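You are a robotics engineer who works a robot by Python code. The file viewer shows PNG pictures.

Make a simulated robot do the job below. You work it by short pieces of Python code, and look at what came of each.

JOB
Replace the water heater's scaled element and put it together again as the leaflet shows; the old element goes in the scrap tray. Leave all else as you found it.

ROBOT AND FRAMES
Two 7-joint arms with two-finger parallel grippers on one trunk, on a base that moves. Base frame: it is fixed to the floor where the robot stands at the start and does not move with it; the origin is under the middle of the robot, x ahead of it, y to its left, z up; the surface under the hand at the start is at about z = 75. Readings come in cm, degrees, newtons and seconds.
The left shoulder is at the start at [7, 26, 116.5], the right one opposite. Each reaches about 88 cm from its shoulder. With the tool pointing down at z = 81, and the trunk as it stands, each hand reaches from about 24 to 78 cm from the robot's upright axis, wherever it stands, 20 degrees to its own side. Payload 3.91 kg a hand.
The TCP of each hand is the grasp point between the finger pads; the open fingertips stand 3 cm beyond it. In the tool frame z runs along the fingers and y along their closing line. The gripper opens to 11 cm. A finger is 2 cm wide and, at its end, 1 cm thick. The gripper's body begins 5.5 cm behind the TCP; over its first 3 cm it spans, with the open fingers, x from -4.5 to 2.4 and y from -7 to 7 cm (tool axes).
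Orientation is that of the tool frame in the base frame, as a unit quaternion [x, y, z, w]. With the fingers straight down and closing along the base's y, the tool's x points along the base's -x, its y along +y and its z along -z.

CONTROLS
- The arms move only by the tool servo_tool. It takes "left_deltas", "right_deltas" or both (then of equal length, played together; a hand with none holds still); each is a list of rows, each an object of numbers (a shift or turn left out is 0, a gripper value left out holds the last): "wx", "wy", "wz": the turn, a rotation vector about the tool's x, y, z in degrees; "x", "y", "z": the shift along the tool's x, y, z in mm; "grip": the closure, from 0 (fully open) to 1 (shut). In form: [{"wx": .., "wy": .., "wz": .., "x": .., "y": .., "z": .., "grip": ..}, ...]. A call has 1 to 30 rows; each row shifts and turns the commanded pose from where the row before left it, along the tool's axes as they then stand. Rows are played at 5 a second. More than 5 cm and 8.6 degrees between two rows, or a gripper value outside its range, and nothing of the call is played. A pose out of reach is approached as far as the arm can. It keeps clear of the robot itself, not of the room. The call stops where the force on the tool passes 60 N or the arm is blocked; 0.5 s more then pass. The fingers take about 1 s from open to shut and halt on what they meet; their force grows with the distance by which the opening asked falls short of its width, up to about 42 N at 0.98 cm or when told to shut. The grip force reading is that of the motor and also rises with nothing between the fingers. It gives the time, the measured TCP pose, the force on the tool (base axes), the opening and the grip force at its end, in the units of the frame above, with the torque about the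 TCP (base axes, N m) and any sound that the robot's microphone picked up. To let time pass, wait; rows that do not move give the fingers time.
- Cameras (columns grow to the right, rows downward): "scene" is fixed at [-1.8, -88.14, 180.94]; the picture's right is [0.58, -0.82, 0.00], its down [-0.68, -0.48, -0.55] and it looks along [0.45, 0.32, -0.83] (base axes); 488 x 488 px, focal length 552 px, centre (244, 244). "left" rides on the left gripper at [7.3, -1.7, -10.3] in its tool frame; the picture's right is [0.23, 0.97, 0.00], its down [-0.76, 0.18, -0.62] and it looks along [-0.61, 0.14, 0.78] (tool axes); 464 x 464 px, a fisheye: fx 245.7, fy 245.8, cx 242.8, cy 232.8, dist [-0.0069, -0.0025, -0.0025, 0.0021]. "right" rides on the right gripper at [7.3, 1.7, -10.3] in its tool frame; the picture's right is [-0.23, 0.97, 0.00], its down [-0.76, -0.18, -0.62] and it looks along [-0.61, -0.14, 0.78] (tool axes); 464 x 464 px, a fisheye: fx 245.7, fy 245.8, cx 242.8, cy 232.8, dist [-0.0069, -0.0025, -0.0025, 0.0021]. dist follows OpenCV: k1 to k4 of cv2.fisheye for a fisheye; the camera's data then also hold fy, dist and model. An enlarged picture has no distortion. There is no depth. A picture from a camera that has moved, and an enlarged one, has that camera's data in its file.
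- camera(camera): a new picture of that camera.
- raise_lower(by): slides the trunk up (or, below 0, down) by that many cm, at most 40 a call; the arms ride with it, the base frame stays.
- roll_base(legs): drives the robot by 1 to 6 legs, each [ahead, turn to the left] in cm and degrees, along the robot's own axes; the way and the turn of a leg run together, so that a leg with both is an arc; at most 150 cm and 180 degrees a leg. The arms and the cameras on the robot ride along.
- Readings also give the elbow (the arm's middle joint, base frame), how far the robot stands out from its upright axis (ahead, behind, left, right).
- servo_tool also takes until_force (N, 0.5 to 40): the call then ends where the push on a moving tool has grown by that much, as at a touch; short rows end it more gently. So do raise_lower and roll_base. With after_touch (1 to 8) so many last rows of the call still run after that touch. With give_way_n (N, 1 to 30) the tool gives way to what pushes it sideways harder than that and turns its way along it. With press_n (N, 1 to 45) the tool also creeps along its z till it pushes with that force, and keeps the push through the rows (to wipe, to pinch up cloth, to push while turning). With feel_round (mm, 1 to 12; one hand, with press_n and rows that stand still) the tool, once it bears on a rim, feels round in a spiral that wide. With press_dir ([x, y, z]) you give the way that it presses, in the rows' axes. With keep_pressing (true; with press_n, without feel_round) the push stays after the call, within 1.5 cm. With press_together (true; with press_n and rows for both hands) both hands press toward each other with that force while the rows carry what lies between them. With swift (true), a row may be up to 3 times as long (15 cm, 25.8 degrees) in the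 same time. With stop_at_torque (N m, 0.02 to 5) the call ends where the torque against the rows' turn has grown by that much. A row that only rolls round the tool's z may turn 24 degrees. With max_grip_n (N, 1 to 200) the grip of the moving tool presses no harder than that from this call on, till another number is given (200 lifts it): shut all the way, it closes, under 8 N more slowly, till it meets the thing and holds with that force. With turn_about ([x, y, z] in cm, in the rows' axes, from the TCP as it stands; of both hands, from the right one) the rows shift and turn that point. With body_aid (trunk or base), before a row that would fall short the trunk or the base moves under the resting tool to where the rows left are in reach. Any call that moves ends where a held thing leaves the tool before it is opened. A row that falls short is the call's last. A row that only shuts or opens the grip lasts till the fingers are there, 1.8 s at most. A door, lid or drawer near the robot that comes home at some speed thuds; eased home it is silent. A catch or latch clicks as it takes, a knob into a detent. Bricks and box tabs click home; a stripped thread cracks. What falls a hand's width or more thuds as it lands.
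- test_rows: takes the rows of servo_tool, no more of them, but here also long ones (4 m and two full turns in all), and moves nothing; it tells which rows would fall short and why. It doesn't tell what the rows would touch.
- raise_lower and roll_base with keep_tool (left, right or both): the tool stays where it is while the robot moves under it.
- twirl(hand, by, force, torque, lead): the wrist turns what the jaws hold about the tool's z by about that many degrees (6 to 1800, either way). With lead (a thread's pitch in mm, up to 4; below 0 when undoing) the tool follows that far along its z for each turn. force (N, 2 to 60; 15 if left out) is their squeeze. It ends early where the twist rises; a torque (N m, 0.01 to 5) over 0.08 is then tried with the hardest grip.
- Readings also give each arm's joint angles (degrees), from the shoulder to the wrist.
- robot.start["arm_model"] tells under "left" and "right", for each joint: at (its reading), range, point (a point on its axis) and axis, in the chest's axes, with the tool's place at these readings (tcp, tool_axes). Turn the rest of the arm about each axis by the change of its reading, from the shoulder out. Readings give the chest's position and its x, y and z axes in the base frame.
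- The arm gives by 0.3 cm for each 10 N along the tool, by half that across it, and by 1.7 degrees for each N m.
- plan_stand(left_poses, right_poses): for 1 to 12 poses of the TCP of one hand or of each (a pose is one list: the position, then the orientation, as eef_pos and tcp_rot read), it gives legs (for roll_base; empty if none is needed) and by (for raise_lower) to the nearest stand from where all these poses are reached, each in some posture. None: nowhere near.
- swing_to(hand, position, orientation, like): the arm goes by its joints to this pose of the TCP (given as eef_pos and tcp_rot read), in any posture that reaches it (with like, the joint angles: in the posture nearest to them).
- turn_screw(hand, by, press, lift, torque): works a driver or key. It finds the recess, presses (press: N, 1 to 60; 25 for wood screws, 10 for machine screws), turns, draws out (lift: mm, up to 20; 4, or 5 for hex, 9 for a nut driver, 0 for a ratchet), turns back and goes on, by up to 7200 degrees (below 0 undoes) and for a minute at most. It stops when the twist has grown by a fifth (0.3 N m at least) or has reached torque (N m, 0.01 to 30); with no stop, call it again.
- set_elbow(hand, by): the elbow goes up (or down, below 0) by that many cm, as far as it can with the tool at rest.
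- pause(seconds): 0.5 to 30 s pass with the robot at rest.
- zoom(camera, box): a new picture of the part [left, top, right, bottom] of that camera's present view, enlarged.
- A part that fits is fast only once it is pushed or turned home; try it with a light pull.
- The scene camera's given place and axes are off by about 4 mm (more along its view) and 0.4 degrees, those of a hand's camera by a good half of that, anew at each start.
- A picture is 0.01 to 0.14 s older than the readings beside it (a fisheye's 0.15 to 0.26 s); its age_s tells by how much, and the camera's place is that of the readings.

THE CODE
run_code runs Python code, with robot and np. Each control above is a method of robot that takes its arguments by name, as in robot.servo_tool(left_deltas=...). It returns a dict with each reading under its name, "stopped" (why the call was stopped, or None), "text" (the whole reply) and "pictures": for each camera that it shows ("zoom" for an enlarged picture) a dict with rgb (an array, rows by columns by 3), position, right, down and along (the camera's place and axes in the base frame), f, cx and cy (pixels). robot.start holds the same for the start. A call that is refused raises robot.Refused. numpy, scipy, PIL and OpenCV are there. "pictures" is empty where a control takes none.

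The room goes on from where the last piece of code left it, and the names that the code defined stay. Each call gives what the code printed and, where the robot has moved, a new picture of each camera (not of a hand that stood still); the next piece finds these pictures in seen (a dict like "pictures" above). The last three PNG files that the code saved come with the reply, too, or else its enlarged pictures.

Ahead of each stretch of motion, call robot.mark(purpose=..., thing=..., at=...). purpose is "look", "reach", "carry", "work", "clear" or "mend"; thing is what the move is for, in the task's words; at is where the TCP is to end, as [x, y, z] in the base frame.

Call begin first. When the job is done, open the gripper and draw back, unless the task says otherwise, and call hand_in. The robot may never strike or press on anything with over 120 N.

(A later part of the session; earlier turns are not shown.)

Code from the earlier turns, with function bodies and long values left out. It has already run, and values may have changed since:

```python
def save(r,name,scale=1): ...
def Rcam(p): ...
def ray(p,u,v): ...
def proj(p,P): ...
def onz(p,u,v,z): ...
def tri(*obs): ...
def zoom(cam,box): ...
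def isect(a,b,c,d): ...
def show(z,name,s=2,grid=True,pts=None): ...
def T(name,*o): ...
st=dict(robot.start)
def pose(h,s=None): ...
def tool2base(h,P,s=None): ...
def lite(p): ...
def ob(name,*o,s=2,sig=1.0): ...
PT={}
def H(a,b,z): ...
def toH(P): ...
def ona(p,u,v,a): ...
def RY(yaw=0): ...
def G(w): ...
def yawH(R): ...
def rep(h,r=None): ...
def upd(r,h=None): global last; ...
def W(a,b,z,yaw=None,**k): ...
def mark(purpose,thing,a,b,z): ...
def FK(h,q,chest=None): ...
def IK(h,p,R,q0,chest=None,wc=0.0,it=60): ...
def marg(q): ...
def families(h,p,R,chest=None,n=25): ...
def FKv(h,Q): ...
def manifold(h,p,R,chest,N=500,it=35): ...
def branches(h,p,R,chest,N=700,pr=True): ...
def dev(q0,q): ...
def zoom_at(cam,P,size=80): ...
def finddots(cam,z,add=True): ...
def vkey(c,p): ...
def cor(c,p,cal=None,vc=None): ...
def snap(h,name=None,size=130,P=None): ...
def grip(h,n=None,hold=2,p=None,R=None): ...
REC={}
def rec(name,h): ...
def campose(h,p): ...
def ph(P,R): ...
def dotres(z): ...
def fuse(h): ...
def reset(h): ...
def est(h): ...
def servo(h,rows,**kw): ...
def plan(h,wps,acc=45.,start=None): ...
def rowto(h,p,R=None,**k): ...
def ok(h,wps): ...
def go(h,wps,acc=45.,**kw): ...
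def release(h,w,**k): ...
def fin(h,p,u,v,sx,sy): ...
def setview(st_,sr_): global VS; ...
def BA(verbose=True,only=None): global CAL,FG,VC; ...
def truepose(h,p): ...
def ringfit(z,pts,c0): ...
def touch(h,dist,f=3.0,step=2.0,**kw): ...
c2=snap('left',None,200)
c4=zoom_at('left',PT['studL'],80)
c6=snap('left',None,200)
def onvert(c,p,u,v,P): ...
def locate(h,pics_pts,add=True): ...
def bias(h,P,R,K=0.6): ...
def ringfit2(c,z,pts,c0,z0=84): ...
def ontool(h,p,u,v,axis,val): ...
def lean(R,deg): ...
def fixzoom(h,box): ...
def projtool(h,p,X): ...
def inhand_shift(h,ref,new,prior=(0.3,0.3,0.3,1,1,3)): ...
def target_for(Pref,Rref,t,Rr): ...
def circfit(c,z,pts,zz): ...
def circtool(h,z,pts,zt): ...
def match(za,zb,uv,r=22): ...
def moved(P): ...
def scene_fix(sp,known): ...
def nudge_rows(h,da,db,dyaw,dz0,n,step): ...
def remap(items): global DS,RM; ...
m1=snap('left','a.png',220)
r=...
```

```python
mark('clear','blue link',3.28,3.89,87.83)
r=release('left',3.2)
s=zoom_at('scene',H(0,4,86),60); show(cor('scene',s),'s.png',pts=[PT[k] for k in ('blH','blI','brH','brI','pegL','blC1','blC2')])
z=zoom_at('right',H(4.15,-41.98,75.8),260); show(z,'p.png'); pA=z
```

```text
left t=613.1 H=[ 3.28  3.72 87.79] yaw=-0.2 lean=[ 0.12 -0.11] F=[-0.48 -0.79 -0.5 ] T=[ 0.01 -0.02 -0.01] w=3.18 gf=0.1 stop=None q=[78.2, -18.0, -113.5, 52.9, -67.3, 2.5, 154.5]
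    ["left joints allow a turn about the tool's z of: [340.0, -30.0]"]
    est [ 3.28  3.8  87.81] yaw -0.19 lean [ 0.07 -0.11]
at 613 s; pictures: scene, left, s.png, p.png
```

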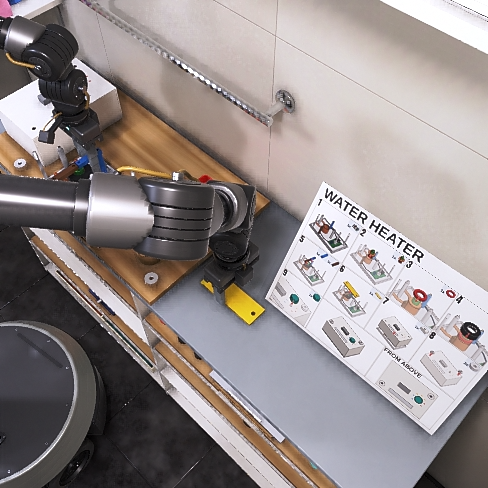

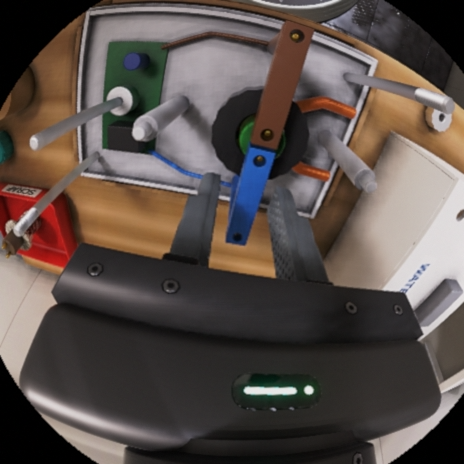

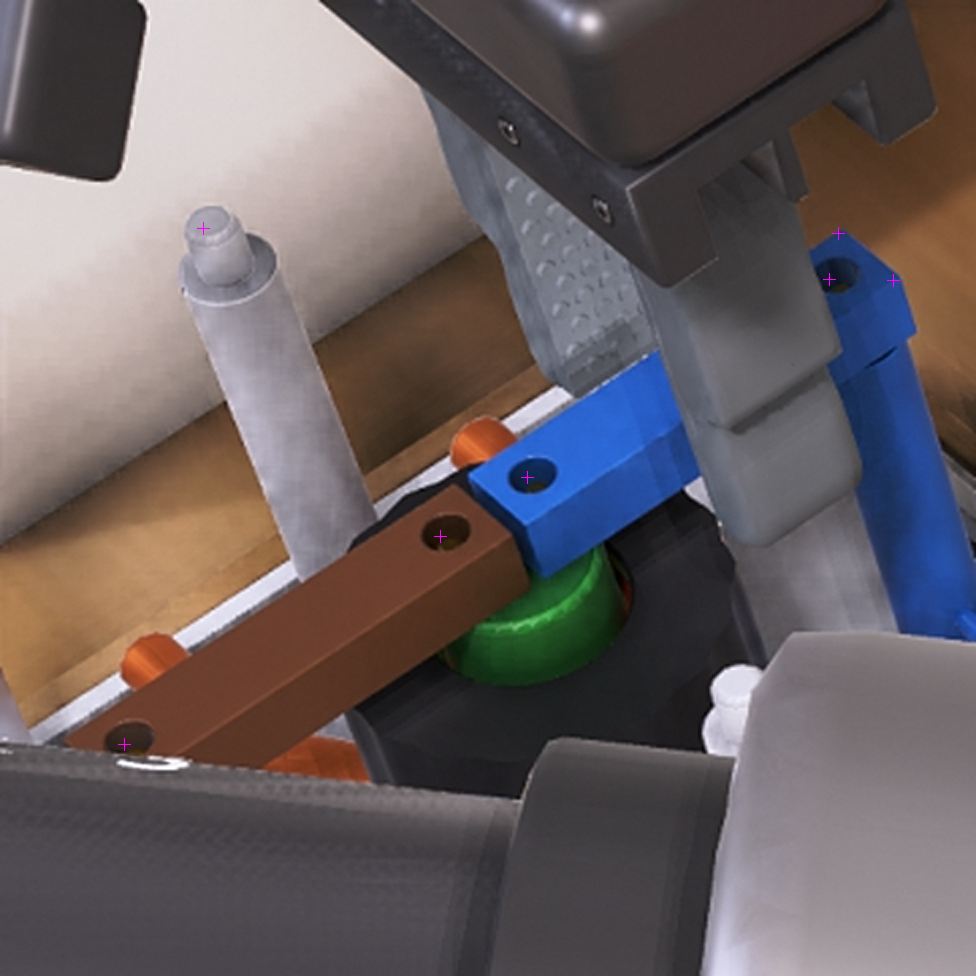

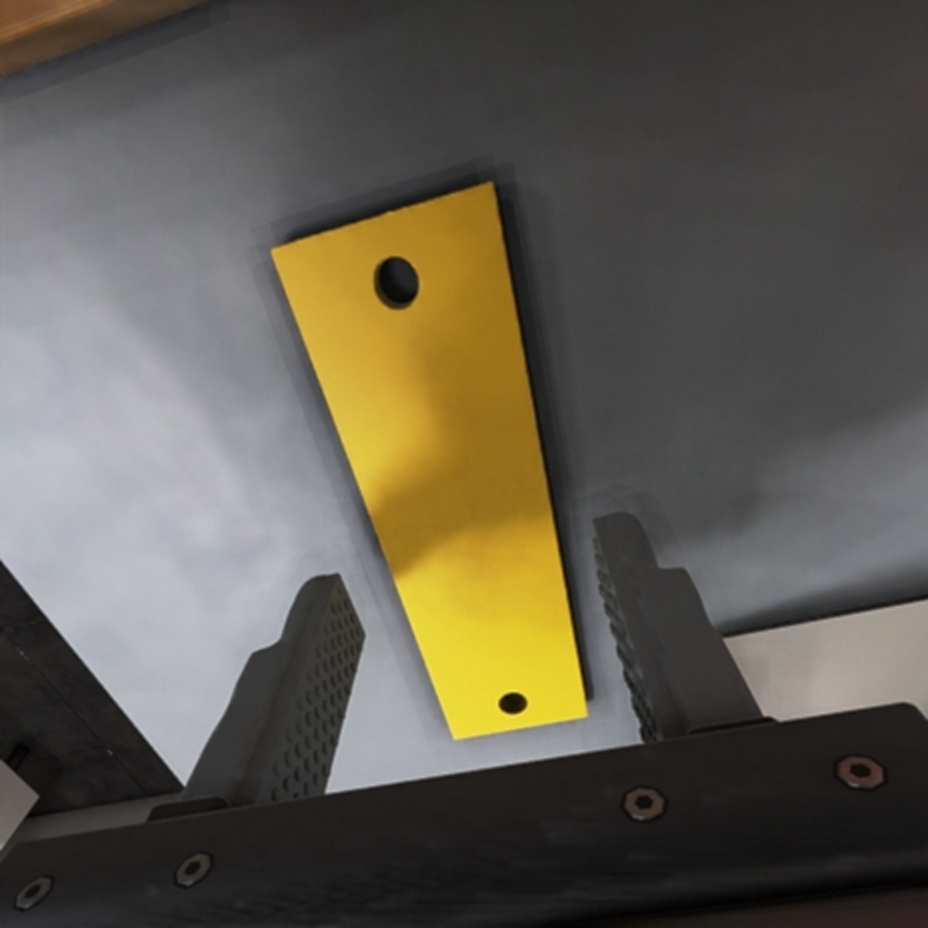

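```python
pc=toH(REC['cover_off'][0]); print(pc)
mark('reach','cover',pc[0],pc[1],93.8)
r=go('left',[W(3.28,3.85,91,-0.2,v=9,r=1),W(3.6,6,97,-0.2,v=16,r=3),W(pc[0],pc[1],97.5,-0.2,w=4.8,v=16,r=2.5),W(pc[0],pc[1],93.8,-0.2,w=4.8,v=7)],acc=30)
pts=[(396,283),(513,703),(271,250),(494,182),(454,740),(587,716)]
for zt in (5.0,5.15,5.3):
    X=np.array([ontool('right',pA,u,v,2,zt) for u,v in pts]); print(zt,X[:,:2].round(2).tolist(),'holes d',np.linalg.norm(X[0]-X[1]).round(2),'w',np.linalg.norm(X[2]-X[3]).round(2),np.linalg.norm(X[4]-X[5]).round(2))
print('pegs d',np.linalg.norm(PT['pegL']-PT['pegR']))
s=zoom_at('scene',H(0,4,86),60); show(cor('scene',s),'s.png',pts=[PT[k] for k in ('blH','blI','brH','brI','pegL','blC1','blC2')])
```

```text
[ 9.26 25.11 90.41]
left t=616.3 H=[ 9.03 25.4  93.95] yaw=-0.2 lean=[0.11 0.12] F=[0.22 0.54 0.1 ] T=[-0.02 -0.03  0.  ] w=4.78 gf=0.0 stop=None q=[87.1, 8.0, -111.1, 65.3, -69.2, 6.0, 139.8]
    ["left joints allow a turn about the tool's z of: [330.0, -40.0]"]
    est [ 9.17 25.23 93.86] yaw -0.20 lean [0.04 0.05]
5.0 [[6.3, -0.16], [-5.98, -0.03], [7.43, -2.5], [7.48, 2.24], [-7.23, -2.39], [-7.12, 2.32]] holes d 12.28 w 4.74 4.71
5.15 [[6.29, -0.18], [-6.11, -0.05], [7.43, -2.55], [7.48, 2.24], [-7.37, -2.44], [-7.26, 2.32]] holes d 12.4 w 4.79 4.76
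5.3 [[6.27, -0.2], [-6.24, -0.07], [7.43, -2.59], [7.48, 2.24], [-7.52, -2.48], [-7.4, 2.32]] holes d 12.52 w 4.84 4.8
pegs d 12.370948071649222
at 616 s; pictures: scene, left, s.png
```

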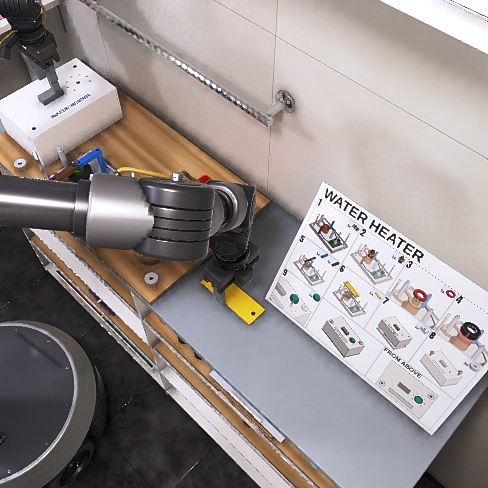

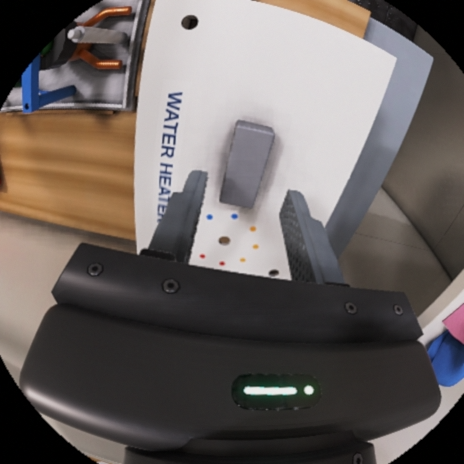

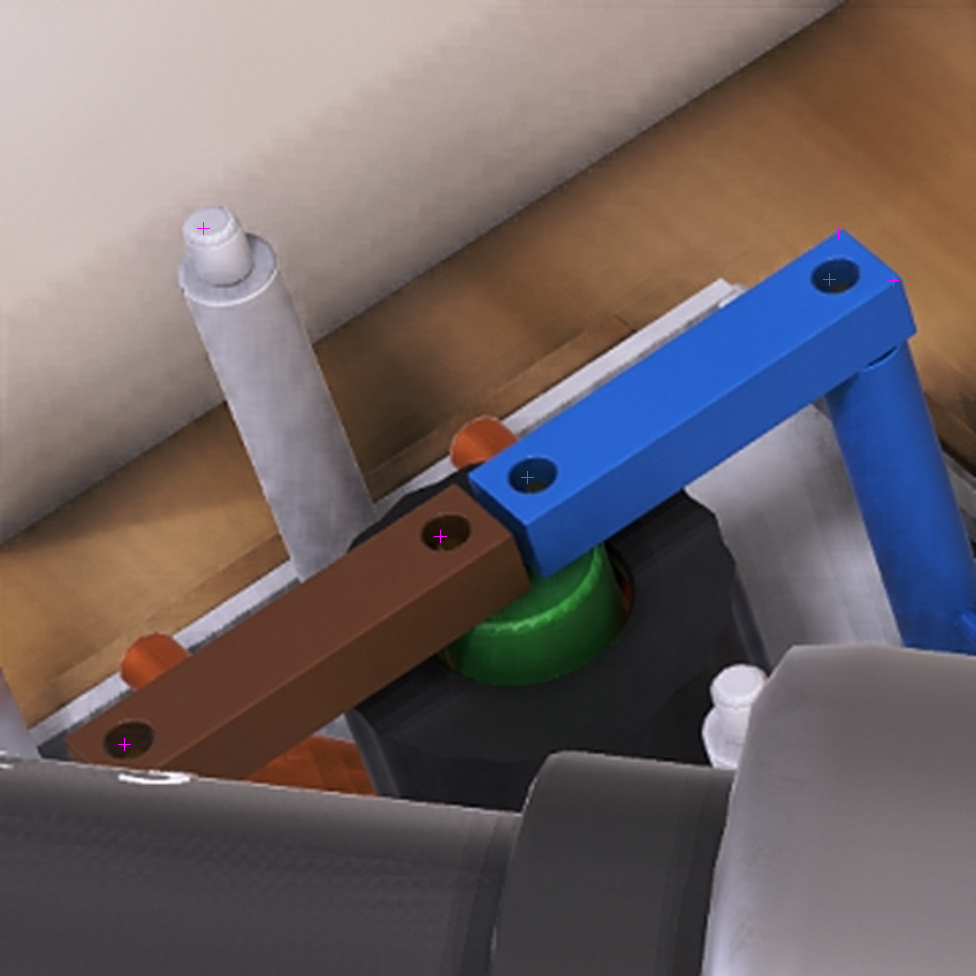

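```python
mark('reach','yellow plate',4.1,-41.95,78.1)
r=servo('right',[{'x':1.0,'y':-1.1,'wz':-0.6,'z':6},{'z':6},{'z':6},{'z':5},{'z':3},{'z':2.3}],until_force=3)
r=grip('right',200)
pG=zoom_at('right',tool2base('right',[1,0,2.3]),240); show(pG,'p.png')
```

```text
right t=618.2 H=[  4.14 -41.94  78.04] yaw=-89.7 lean=[-0.07 -0.09] F=[ 0.41 -0.04  0.6 ] T=[ 0.02 -0.04 -0.02] w=6.12 gf=0.1 stop=None q=[71.3, 54.9, -123.0, 73.4, -40.7, 1.8, -148.4]
    ["right joints allow a turn about the tool's z of: [350.0, -30.0]"]
    est [  4.1  -41.94  78.1 ] yaw -89.54 lean [-0.04 -0.09]
right t=619.1 H=[  4.16 -41.94  78.05] yaw=-89.7 lean=[-0.07 -0.09] F=[-0.38 -0.77  1.1 ] T=[0.06 0.01 0.03] w=4.69 gf=41.8 stop=None q=[71.3, 54.9, -123.0, 73.4, -40.7, 1.9, -148.5]
    ["right joints allow a turn about the tool's z of: [350.0, -30.0]"]
    est [  4.12 -41.94  78.08] yaw -89.58 lean [-0.05 -0.09]
at 619 s; pictures: scene, right, p.png
```

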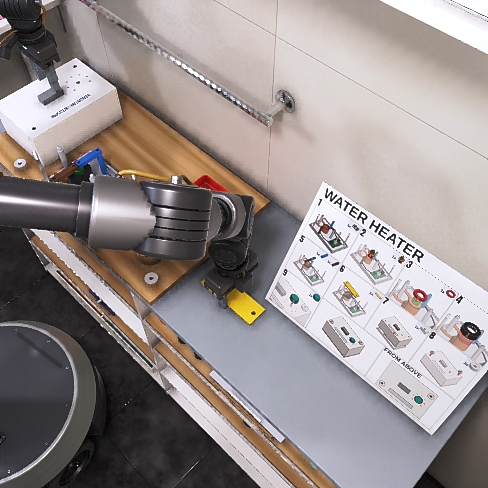

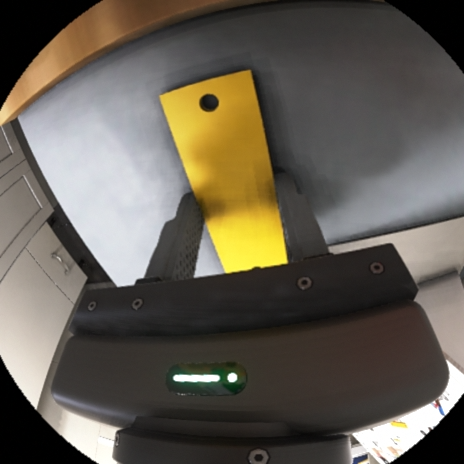

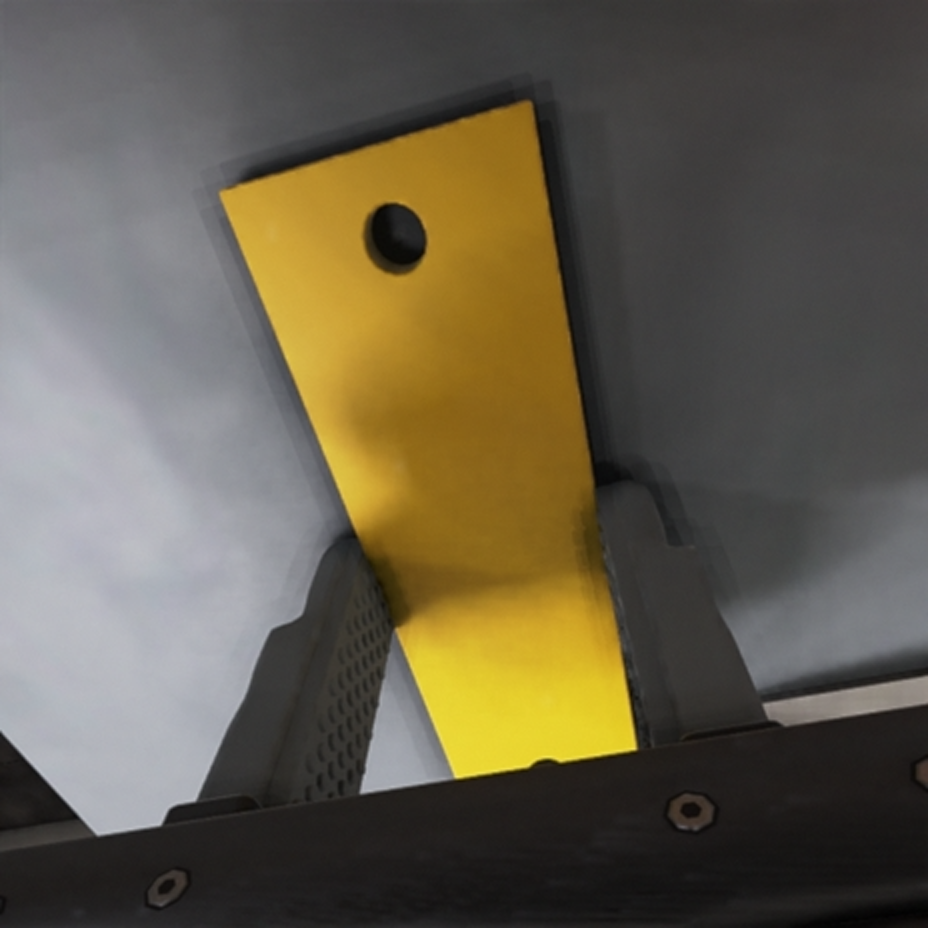

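```python
print([ontool('right',pG,u,v,2,2.26).round(2) for u,v in [(396,238),(220,190),(532,99)]])
cp=(toH(PT['pegL'])+toH(PT['pegR']))/2+[0.04,0.0,0]; print(cp)
mark('carry','yellow plate',cp[0],cp[1],91.0)
r=go('right',[W(4.12,-41.94,82,-89.6,v=12,r=1.5),W(3.5,-38,95.5,-89.8,v=22,r=5),W(cp[0],cp[1],95.5,-90,v=20,r=2),W(cp[0],cp[1],91.0,-90,v=6)],acc=30)
b1=zoom_at('right',H(0,7,87),300); show(cor('right',b1),'a.png',pts=[PT[k] for k in ('blH','brH','pegL','studL','blC1','blC2')])
b2=zoom_at('right',PT['pegL']+[0,0,1],90); show(cor('right',b2),'b.png',pts=[PT[k] for k in ('pegL',)])
sP=zoom_at('scene',H(0,3,87.5),75); show(cor('scene',sP),'s.png',pts=[PT[k] for k in ('blH','brH','pegL','pegR','shaft','studL','studR')])
```

```text
[array([6.15, 0.01, 2.26]), array([ 7.33, -2.36,  2.26]), array([7.34, 2.39, 2.26])]
[-0.15  3.93 86.93]
right t=623.9 H=[-0.15  3.87 90.96] yaw=-89.8 lean=[-0.07 -0.09] F=[ 0.2   0.03 -0.5 ] T=[-0.01  0.02  0.05] w=4.69 gf=41.7 stop=None q=[84.0, 8.5, -111.6, 93.4, -67.9, -7.2, -86.3]
    ["right joints allow a turn about the tool's z of: [260.0, -100.0]"]
    est [-0.15  3.91 90.99] yaw -89.94 lean [-0.02 -0.03]
at 624 s; pictures: scene, right, a.png, b.png, s.png
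```

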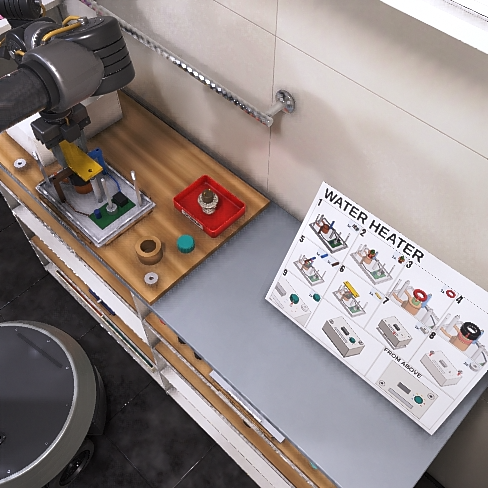

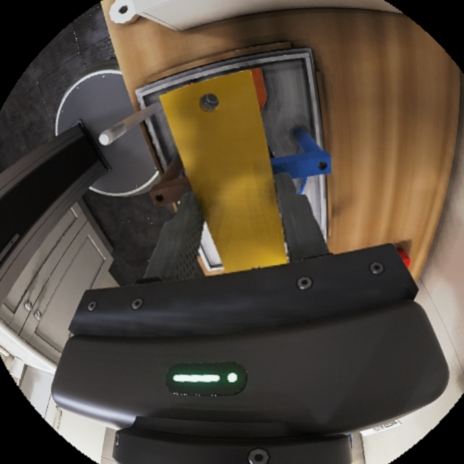

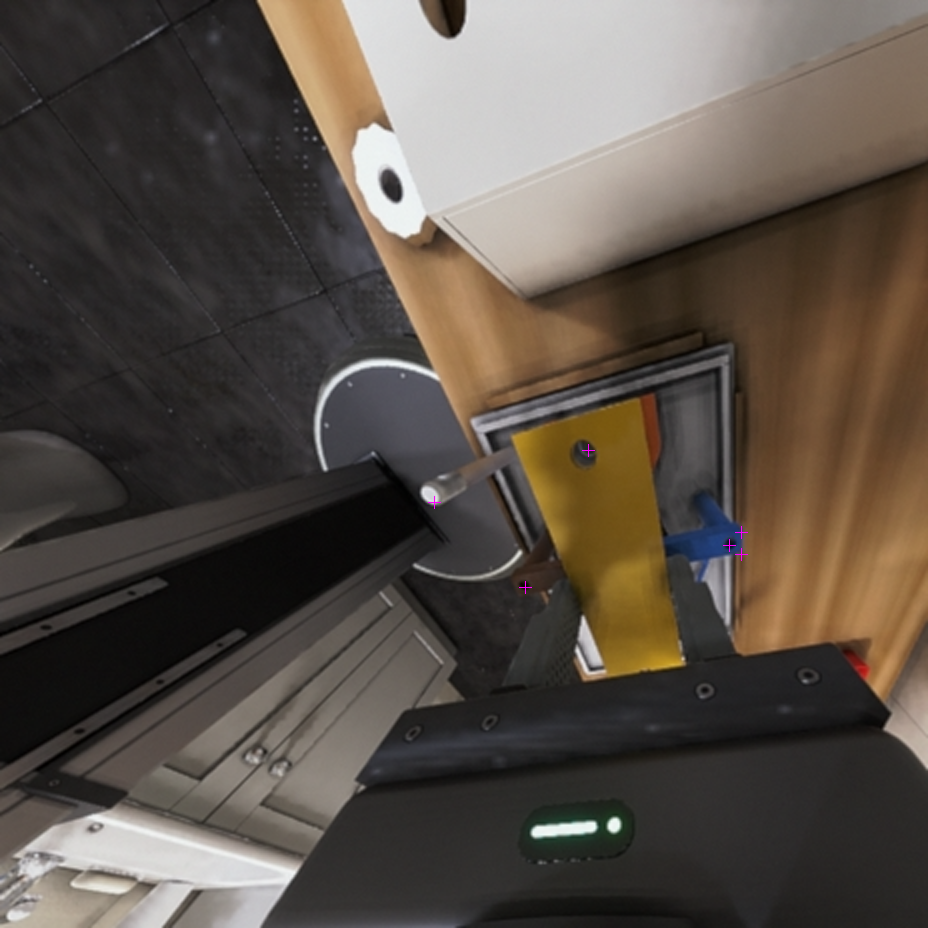

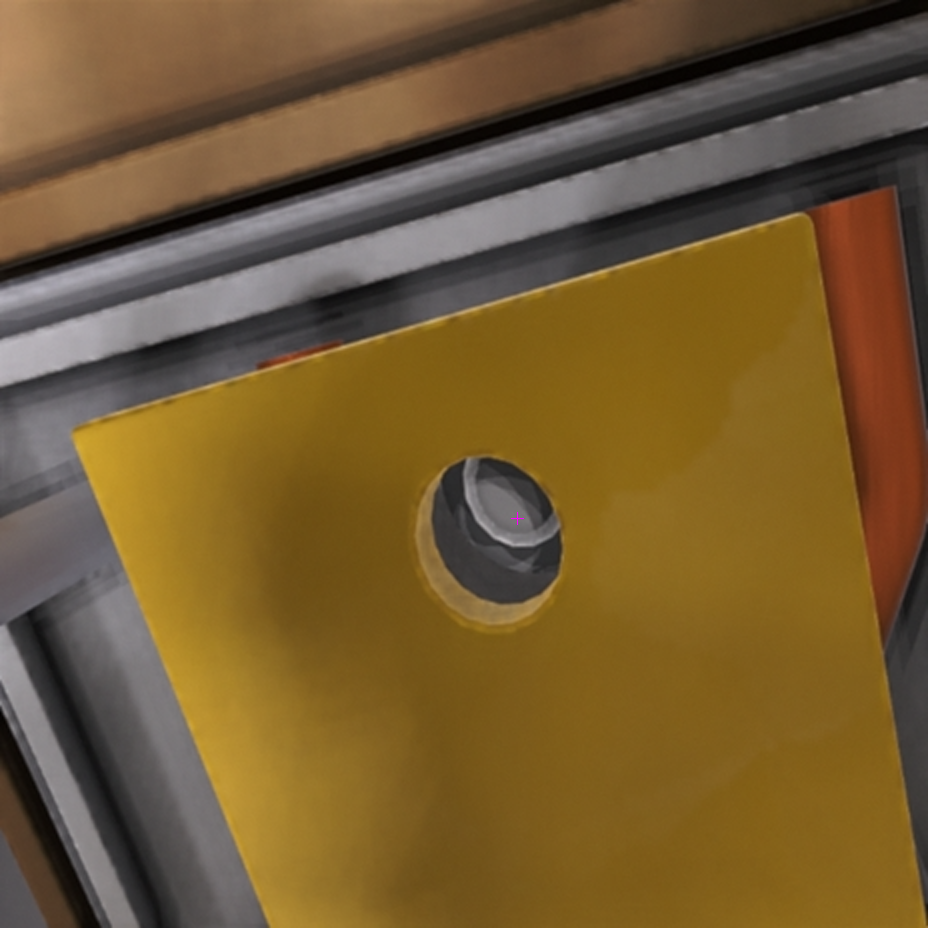

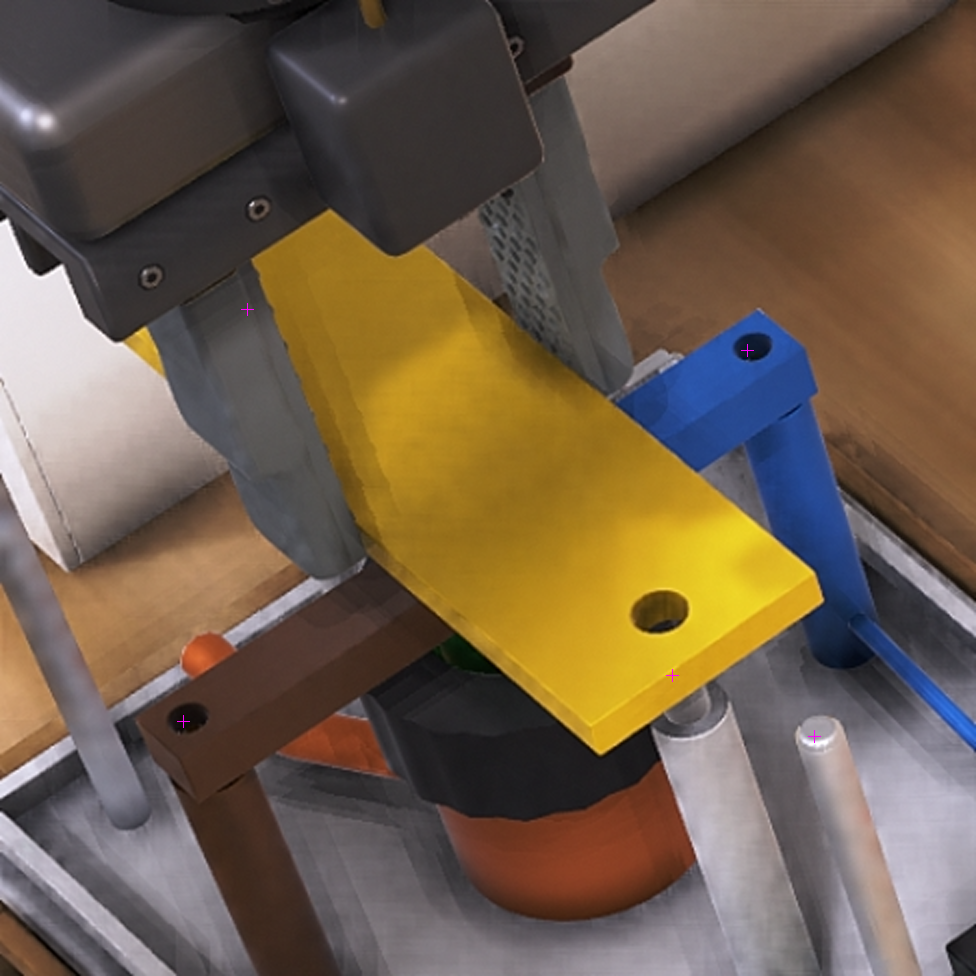

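```python
hp=[(416,540),(436,476),(478,455),(530,474),(563,545),(548,600),(500,632),(445,605)]
print('hole',circtool('right',b2,hp,2.26))
pg=[(466,462),(463,482),(470,510),(490,535),(518,547),(545,541),(558,526)]
for zt in (3.95,4.05,4.15): print('peg',zt,circtool('right',b2,pg,zt))
P,R=locate('right',[(b1,'blH',729,542),(b1,'brH',523,582),(b1,'studL',429,494),(b2,'pegL',513,492)])
q=scene_fix(sP,[('blH',752,347),('brH',187,718),('shaft',819,733)])
for zt in (88.65,88.75,88.85): print(zt,toH(onz(q,660/2,611/2,zt)),toH(onz(q,593/2,727/2,zt)),toH(onz(q,814/2,570/2,zt)))
for t in ([6.15,0.01,2.26],[-6.22,0.0,2.26]): print(toH(P+R.apply(t)))
print(toH(PT['pegL']),toH(PT['pegR']))
```

```text
hole (array([ 6.13, -0.01,  0.49]), np.float64(0.022359539351335278))
peg 3.95 (array([6.26, 0.03, 0.38]), np.float64(0.006752891160420993))
peg 4.05 (array([6.25, 0.01, 0.39]), np.float64(0.006799891961048132))
peg 4.15 (array([ 6.24, -0.  ,  0.39]), np.float64(0.0068468927403232405))
true [-0.15  3.9  90.94] yaw -89.84 lean [ 0.08 -0.16] res [ 0.1  0.2  0.6  1.3  1.2  1.6 -0.3 -0.3] | est [-0.15  3.91 90.99] yaw -89.94 lean [-0.02 -0.03]
scene nudge [ 2.18 -1.56] [array([0.2, 0.2]), array([-0.3, -0. ]), array([ 0.2, -0.2])]
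88.65 [-0.19 -2.45 88.65] [-2.54 -3.72 88.65] [ 2.2  -3.59 88.65]
88.75 [-0.23 -2.53 88.75] [-2.58 -3.8  88.75] [ 2.16 -3.67 88.75]
88.85 [-0.27 -2.62 88.85] [-2.62 -3.89 88.85] [ 2.12 -3.76 88.85]
[-0.16 10.04 88.66]
[-0.13 -2.33 88.69]
[-0.18 10.11 86.93] [-0.19 -2.26 86.93]
at 624 s; pictures: none, as the robot has not moved
```

```python
mark('carry','yellow plate',-0.15,4.04,89.05)
r=servo('right',nudge_rows('right',0.0,0.13,0.0,0.3,13,1.5),until_force=3)
b3=zoom_at('right',PT['pegL'],90); show(cor('right',b3),'b.png')
s=zoom_at('scene',H(0,3,87.5),75); show(cor('scene',s),'s.png',pts=[PT[k] for k in ('blH','brH','yNR','yFR','pegR','shaft','studL','studR')])
```

```text
right t=627.0 H=[-0.16  4.07 89.11] yaw=-90.2 lean=[-0.15 -0.17] F=[-0.95  0.25  0.8 ] T=[ 0.01  0.   -0.01] w=4.69 gf=42.0 stop=stopped in row 13 (right hand): the force on the tool changed by as much as was asked; the commanded pose now lies on the row's line, as far along as the tool got q=[82.1, 7.7, -112.5, 90.9, -66.7, -8.1, -87.7]
    ["right joints allow a turn about the tool's z of: [260.0, -100.0]", "stopped in row 13 (right hand): the force on the tool changed by as much as was asked; the commanded pose now lies on the row's line, as far along as the tool got"]
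    est [-0.16  4.07 89.11] yaw -90.23 lean [-0.15 -0.17]
at 627 s; pictures: scene, right, b.png, s.png
```

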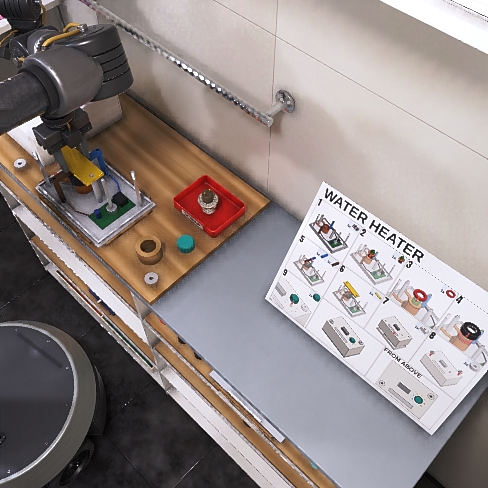

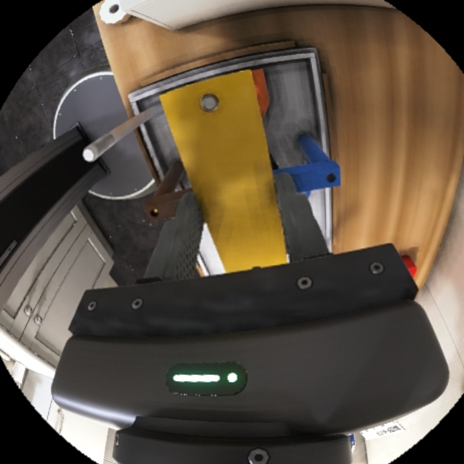

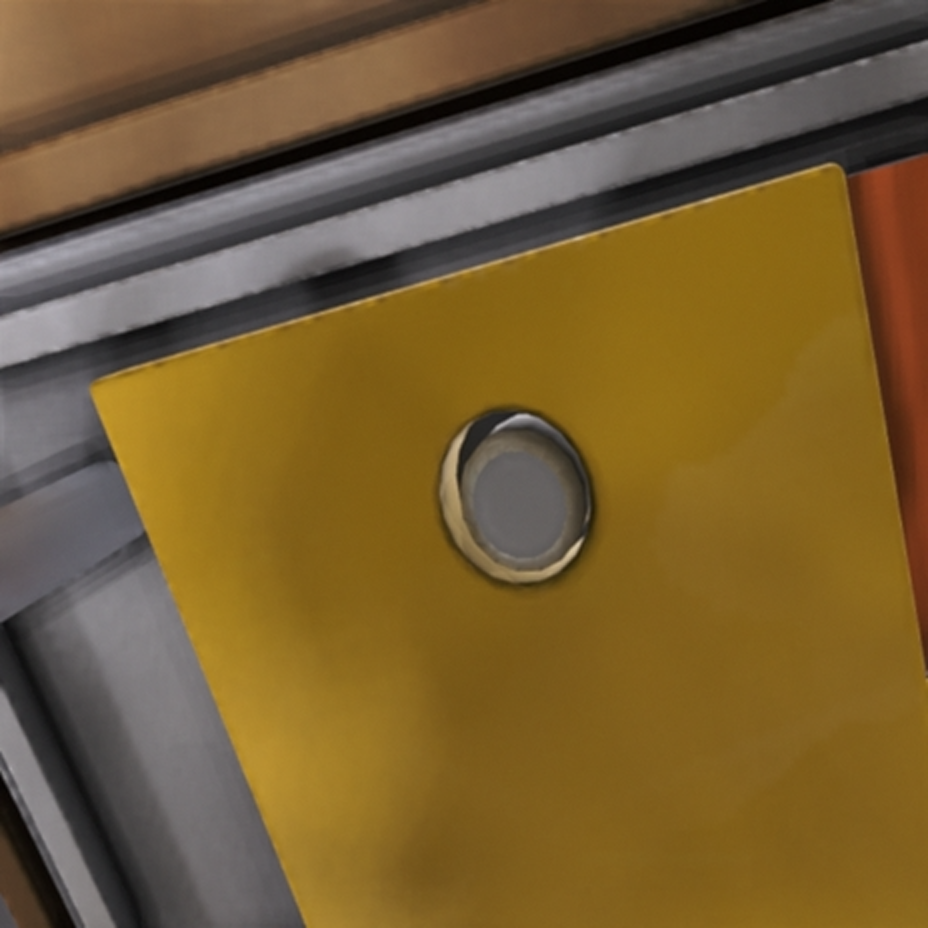

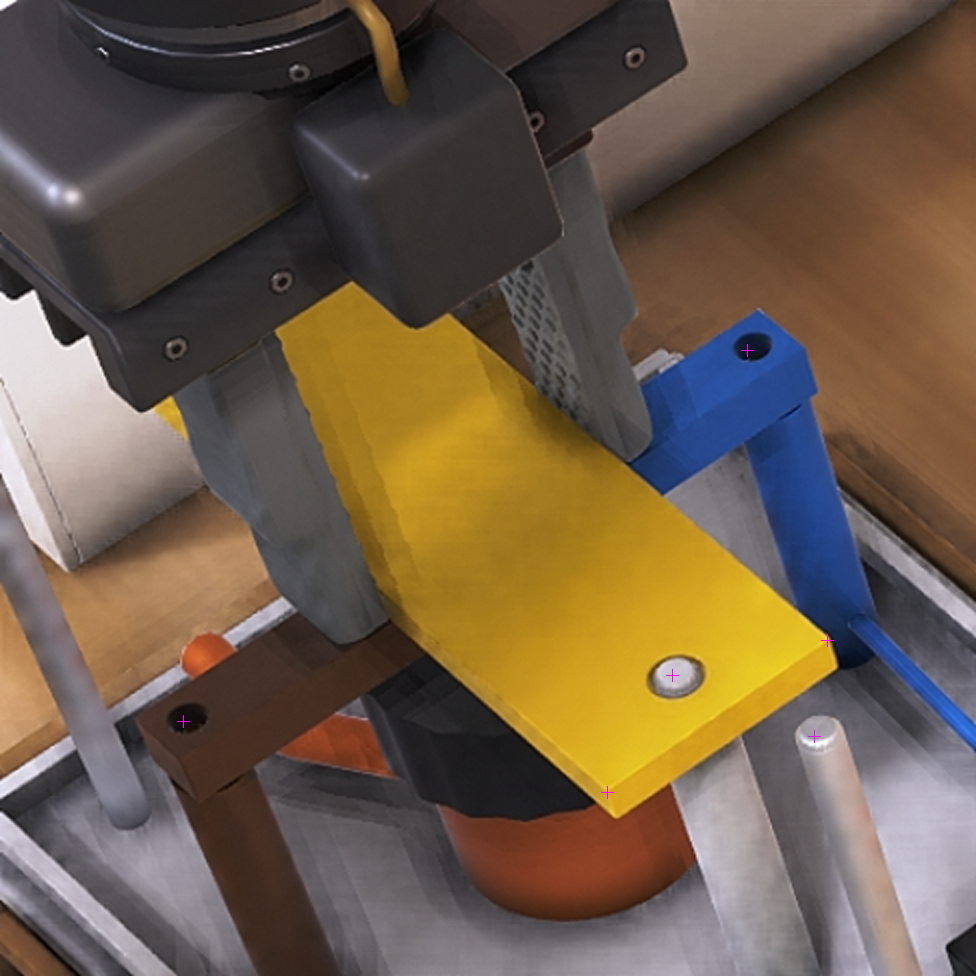

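```python
mark('clear','yellow plate',-0.16,4.07,95)
r=release('right',6.0)
if 'heard' in r['text']: raise RuntimeError('sound')
pn=toH(REC['nutR_off'][0]); print(pn)
mark('reach','right thumb nut',pn[0],pn[1],83.4)
r=go('right',[W(-0.16,4.07,91.5,-90.1,v=9,r=1),W(-0.5,2,96,-90,v=18,r=3),W(pn[0],-24,96,-90,w=4.6,v=22,r=5),W(pn[0],pn[1],88,-90,w=4.6,v=12,r=2),W(pn[0],pn[1],83.4,-90,w=4.6,v=7)],acc=30)
nA=snap('right','n.png',150)
s=zoom_at('scene',H(0,0,86),130); show(cor('scene',s),'s.png',pts=[PT[k] for k in ('blH','brH','yNR','yFR','yNL','yFL','pegR','pegL','shaft','studL','studR')]); sM3=s
cA=zoom_at('left',H(9.26,25.11,88),300); show(cA,'c.png')
```

```text
right t=627.9 H=[-0.15  4.07 89.08] yaw=-90.2 lean=[ 0.01 -0.16] F=[0.68 0.21 0.5 ] T=[ 0.   -0.03  0.01] w=6.01 gf=0.0 stop=None q=[82.1, 7.7, -112.5, 90.8, -66.6, -8.1, -87.7]
    ["right joints allow a turn about the tool's z of: [260.0, -100.0]"]
    est [-0.15  4.07 89.09] yaw -90.23 lean [-0.06 -0.17]
[ -6.02 -27.59  80.45]
right t=631.8 H=[ -5.92 -27.66  83.39] yaw=-89.8 lean=[0.16 0.01] F=[-0.11  0.08  0.5 ] T=[ 0.   -0.02  0.02] w=4.69 gf=0.1 stop=None q=[73.1, 55.4, -117.5, 111.2, -53.0, -23.2, -120.7]
    ["right joints allow a turn about the tool's z of: [290.0, -50.0]"]
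    est [ -5.98 -27.62  83.4 ] yaw -89.93 lean [0.07 0.01]
at 632 s; pictures: scene, right, n.png, s.png, c.png
```

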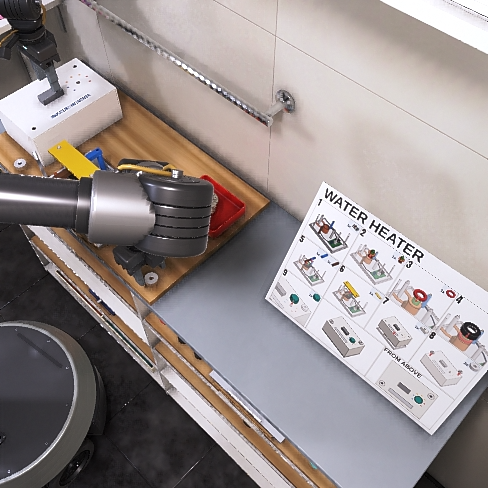

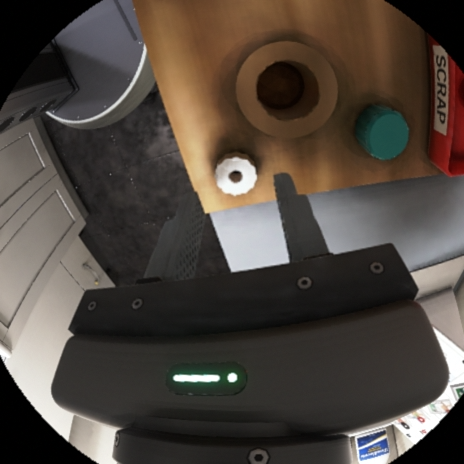

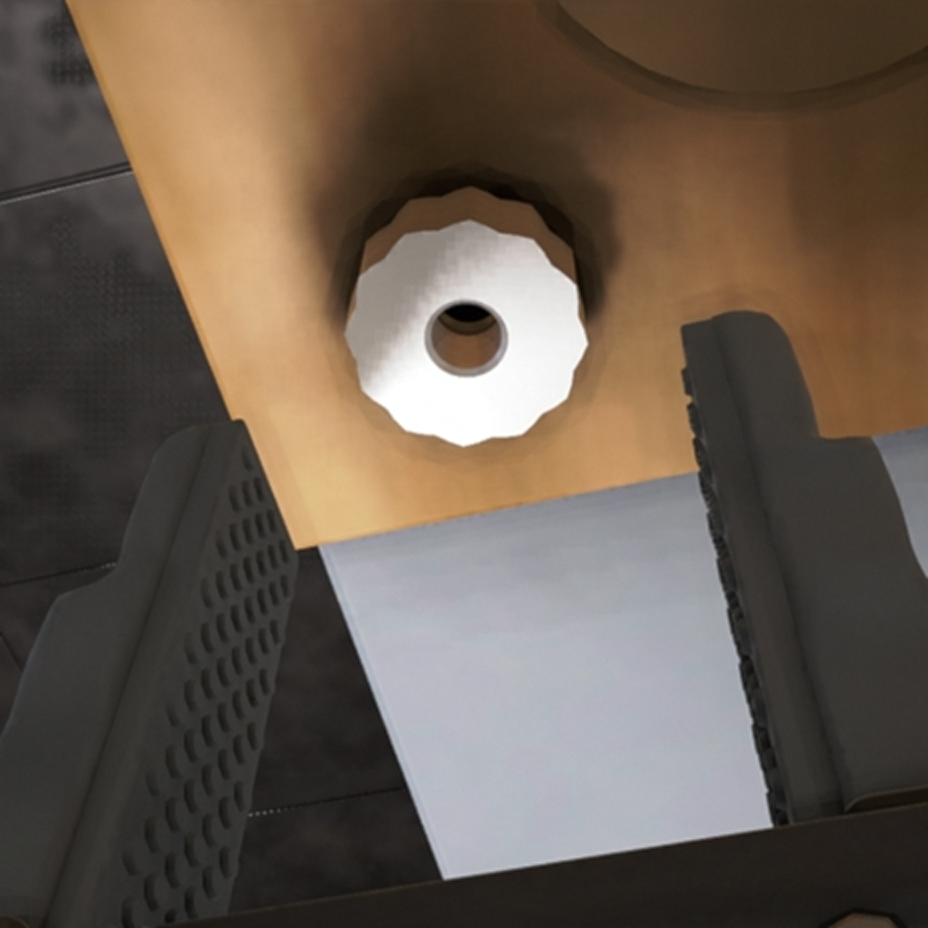

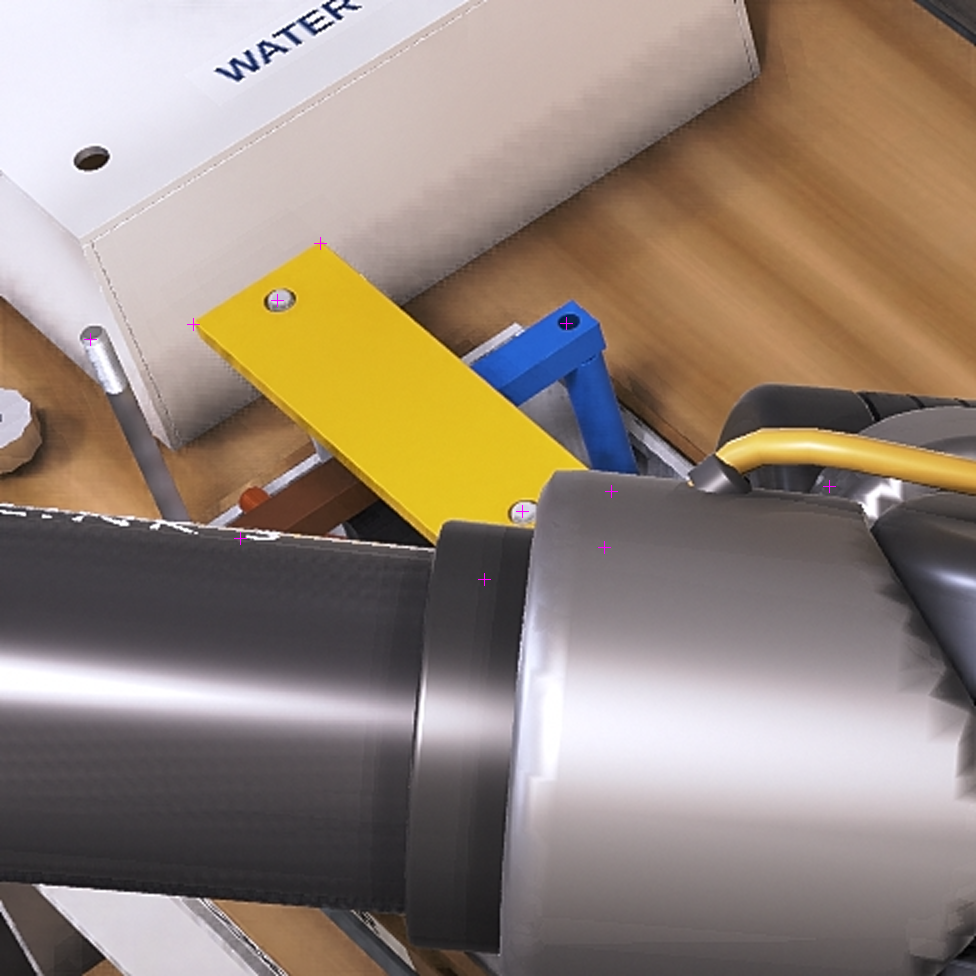

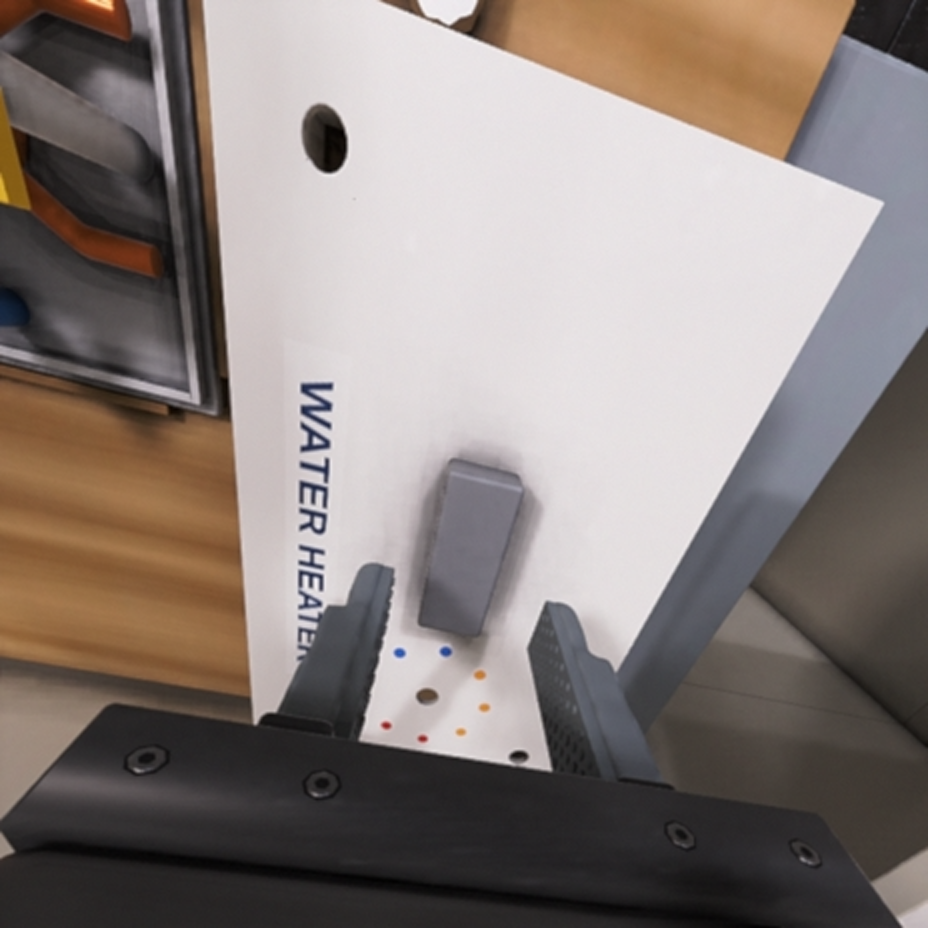

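```python
for n in ('c1','c2','c4','c6','cF'):
    p=globals()[n]; print(n,toH(p['position']),round(p['f']),p['rgb'].shape)
show(c2,'c2.png'); show(c4,'c4.png'); show(c6,'c6.png')
print(toH(st['right_elbow']),st['right_elbow'])
```

```text
c1 [ -1.88   7.47 101.46] 520 (464, 464, 3)
c2 [ -1.88   7.47 101.46] 477 (464, 464, 3)
c4 [ -1.74   7.67 104.42] 544 (464, 464, 3)
c6 [  1.93  23.5  100.68] 476 (464, 464, 3)
cF [ -1.88   7.47 101.46] 246 (464, 464, 3)
[-10.5  -46.5  123.38] [29.37, -55.53, 123.38]
at 632 s; pictures: c2.png, c4.png, c6.png
```

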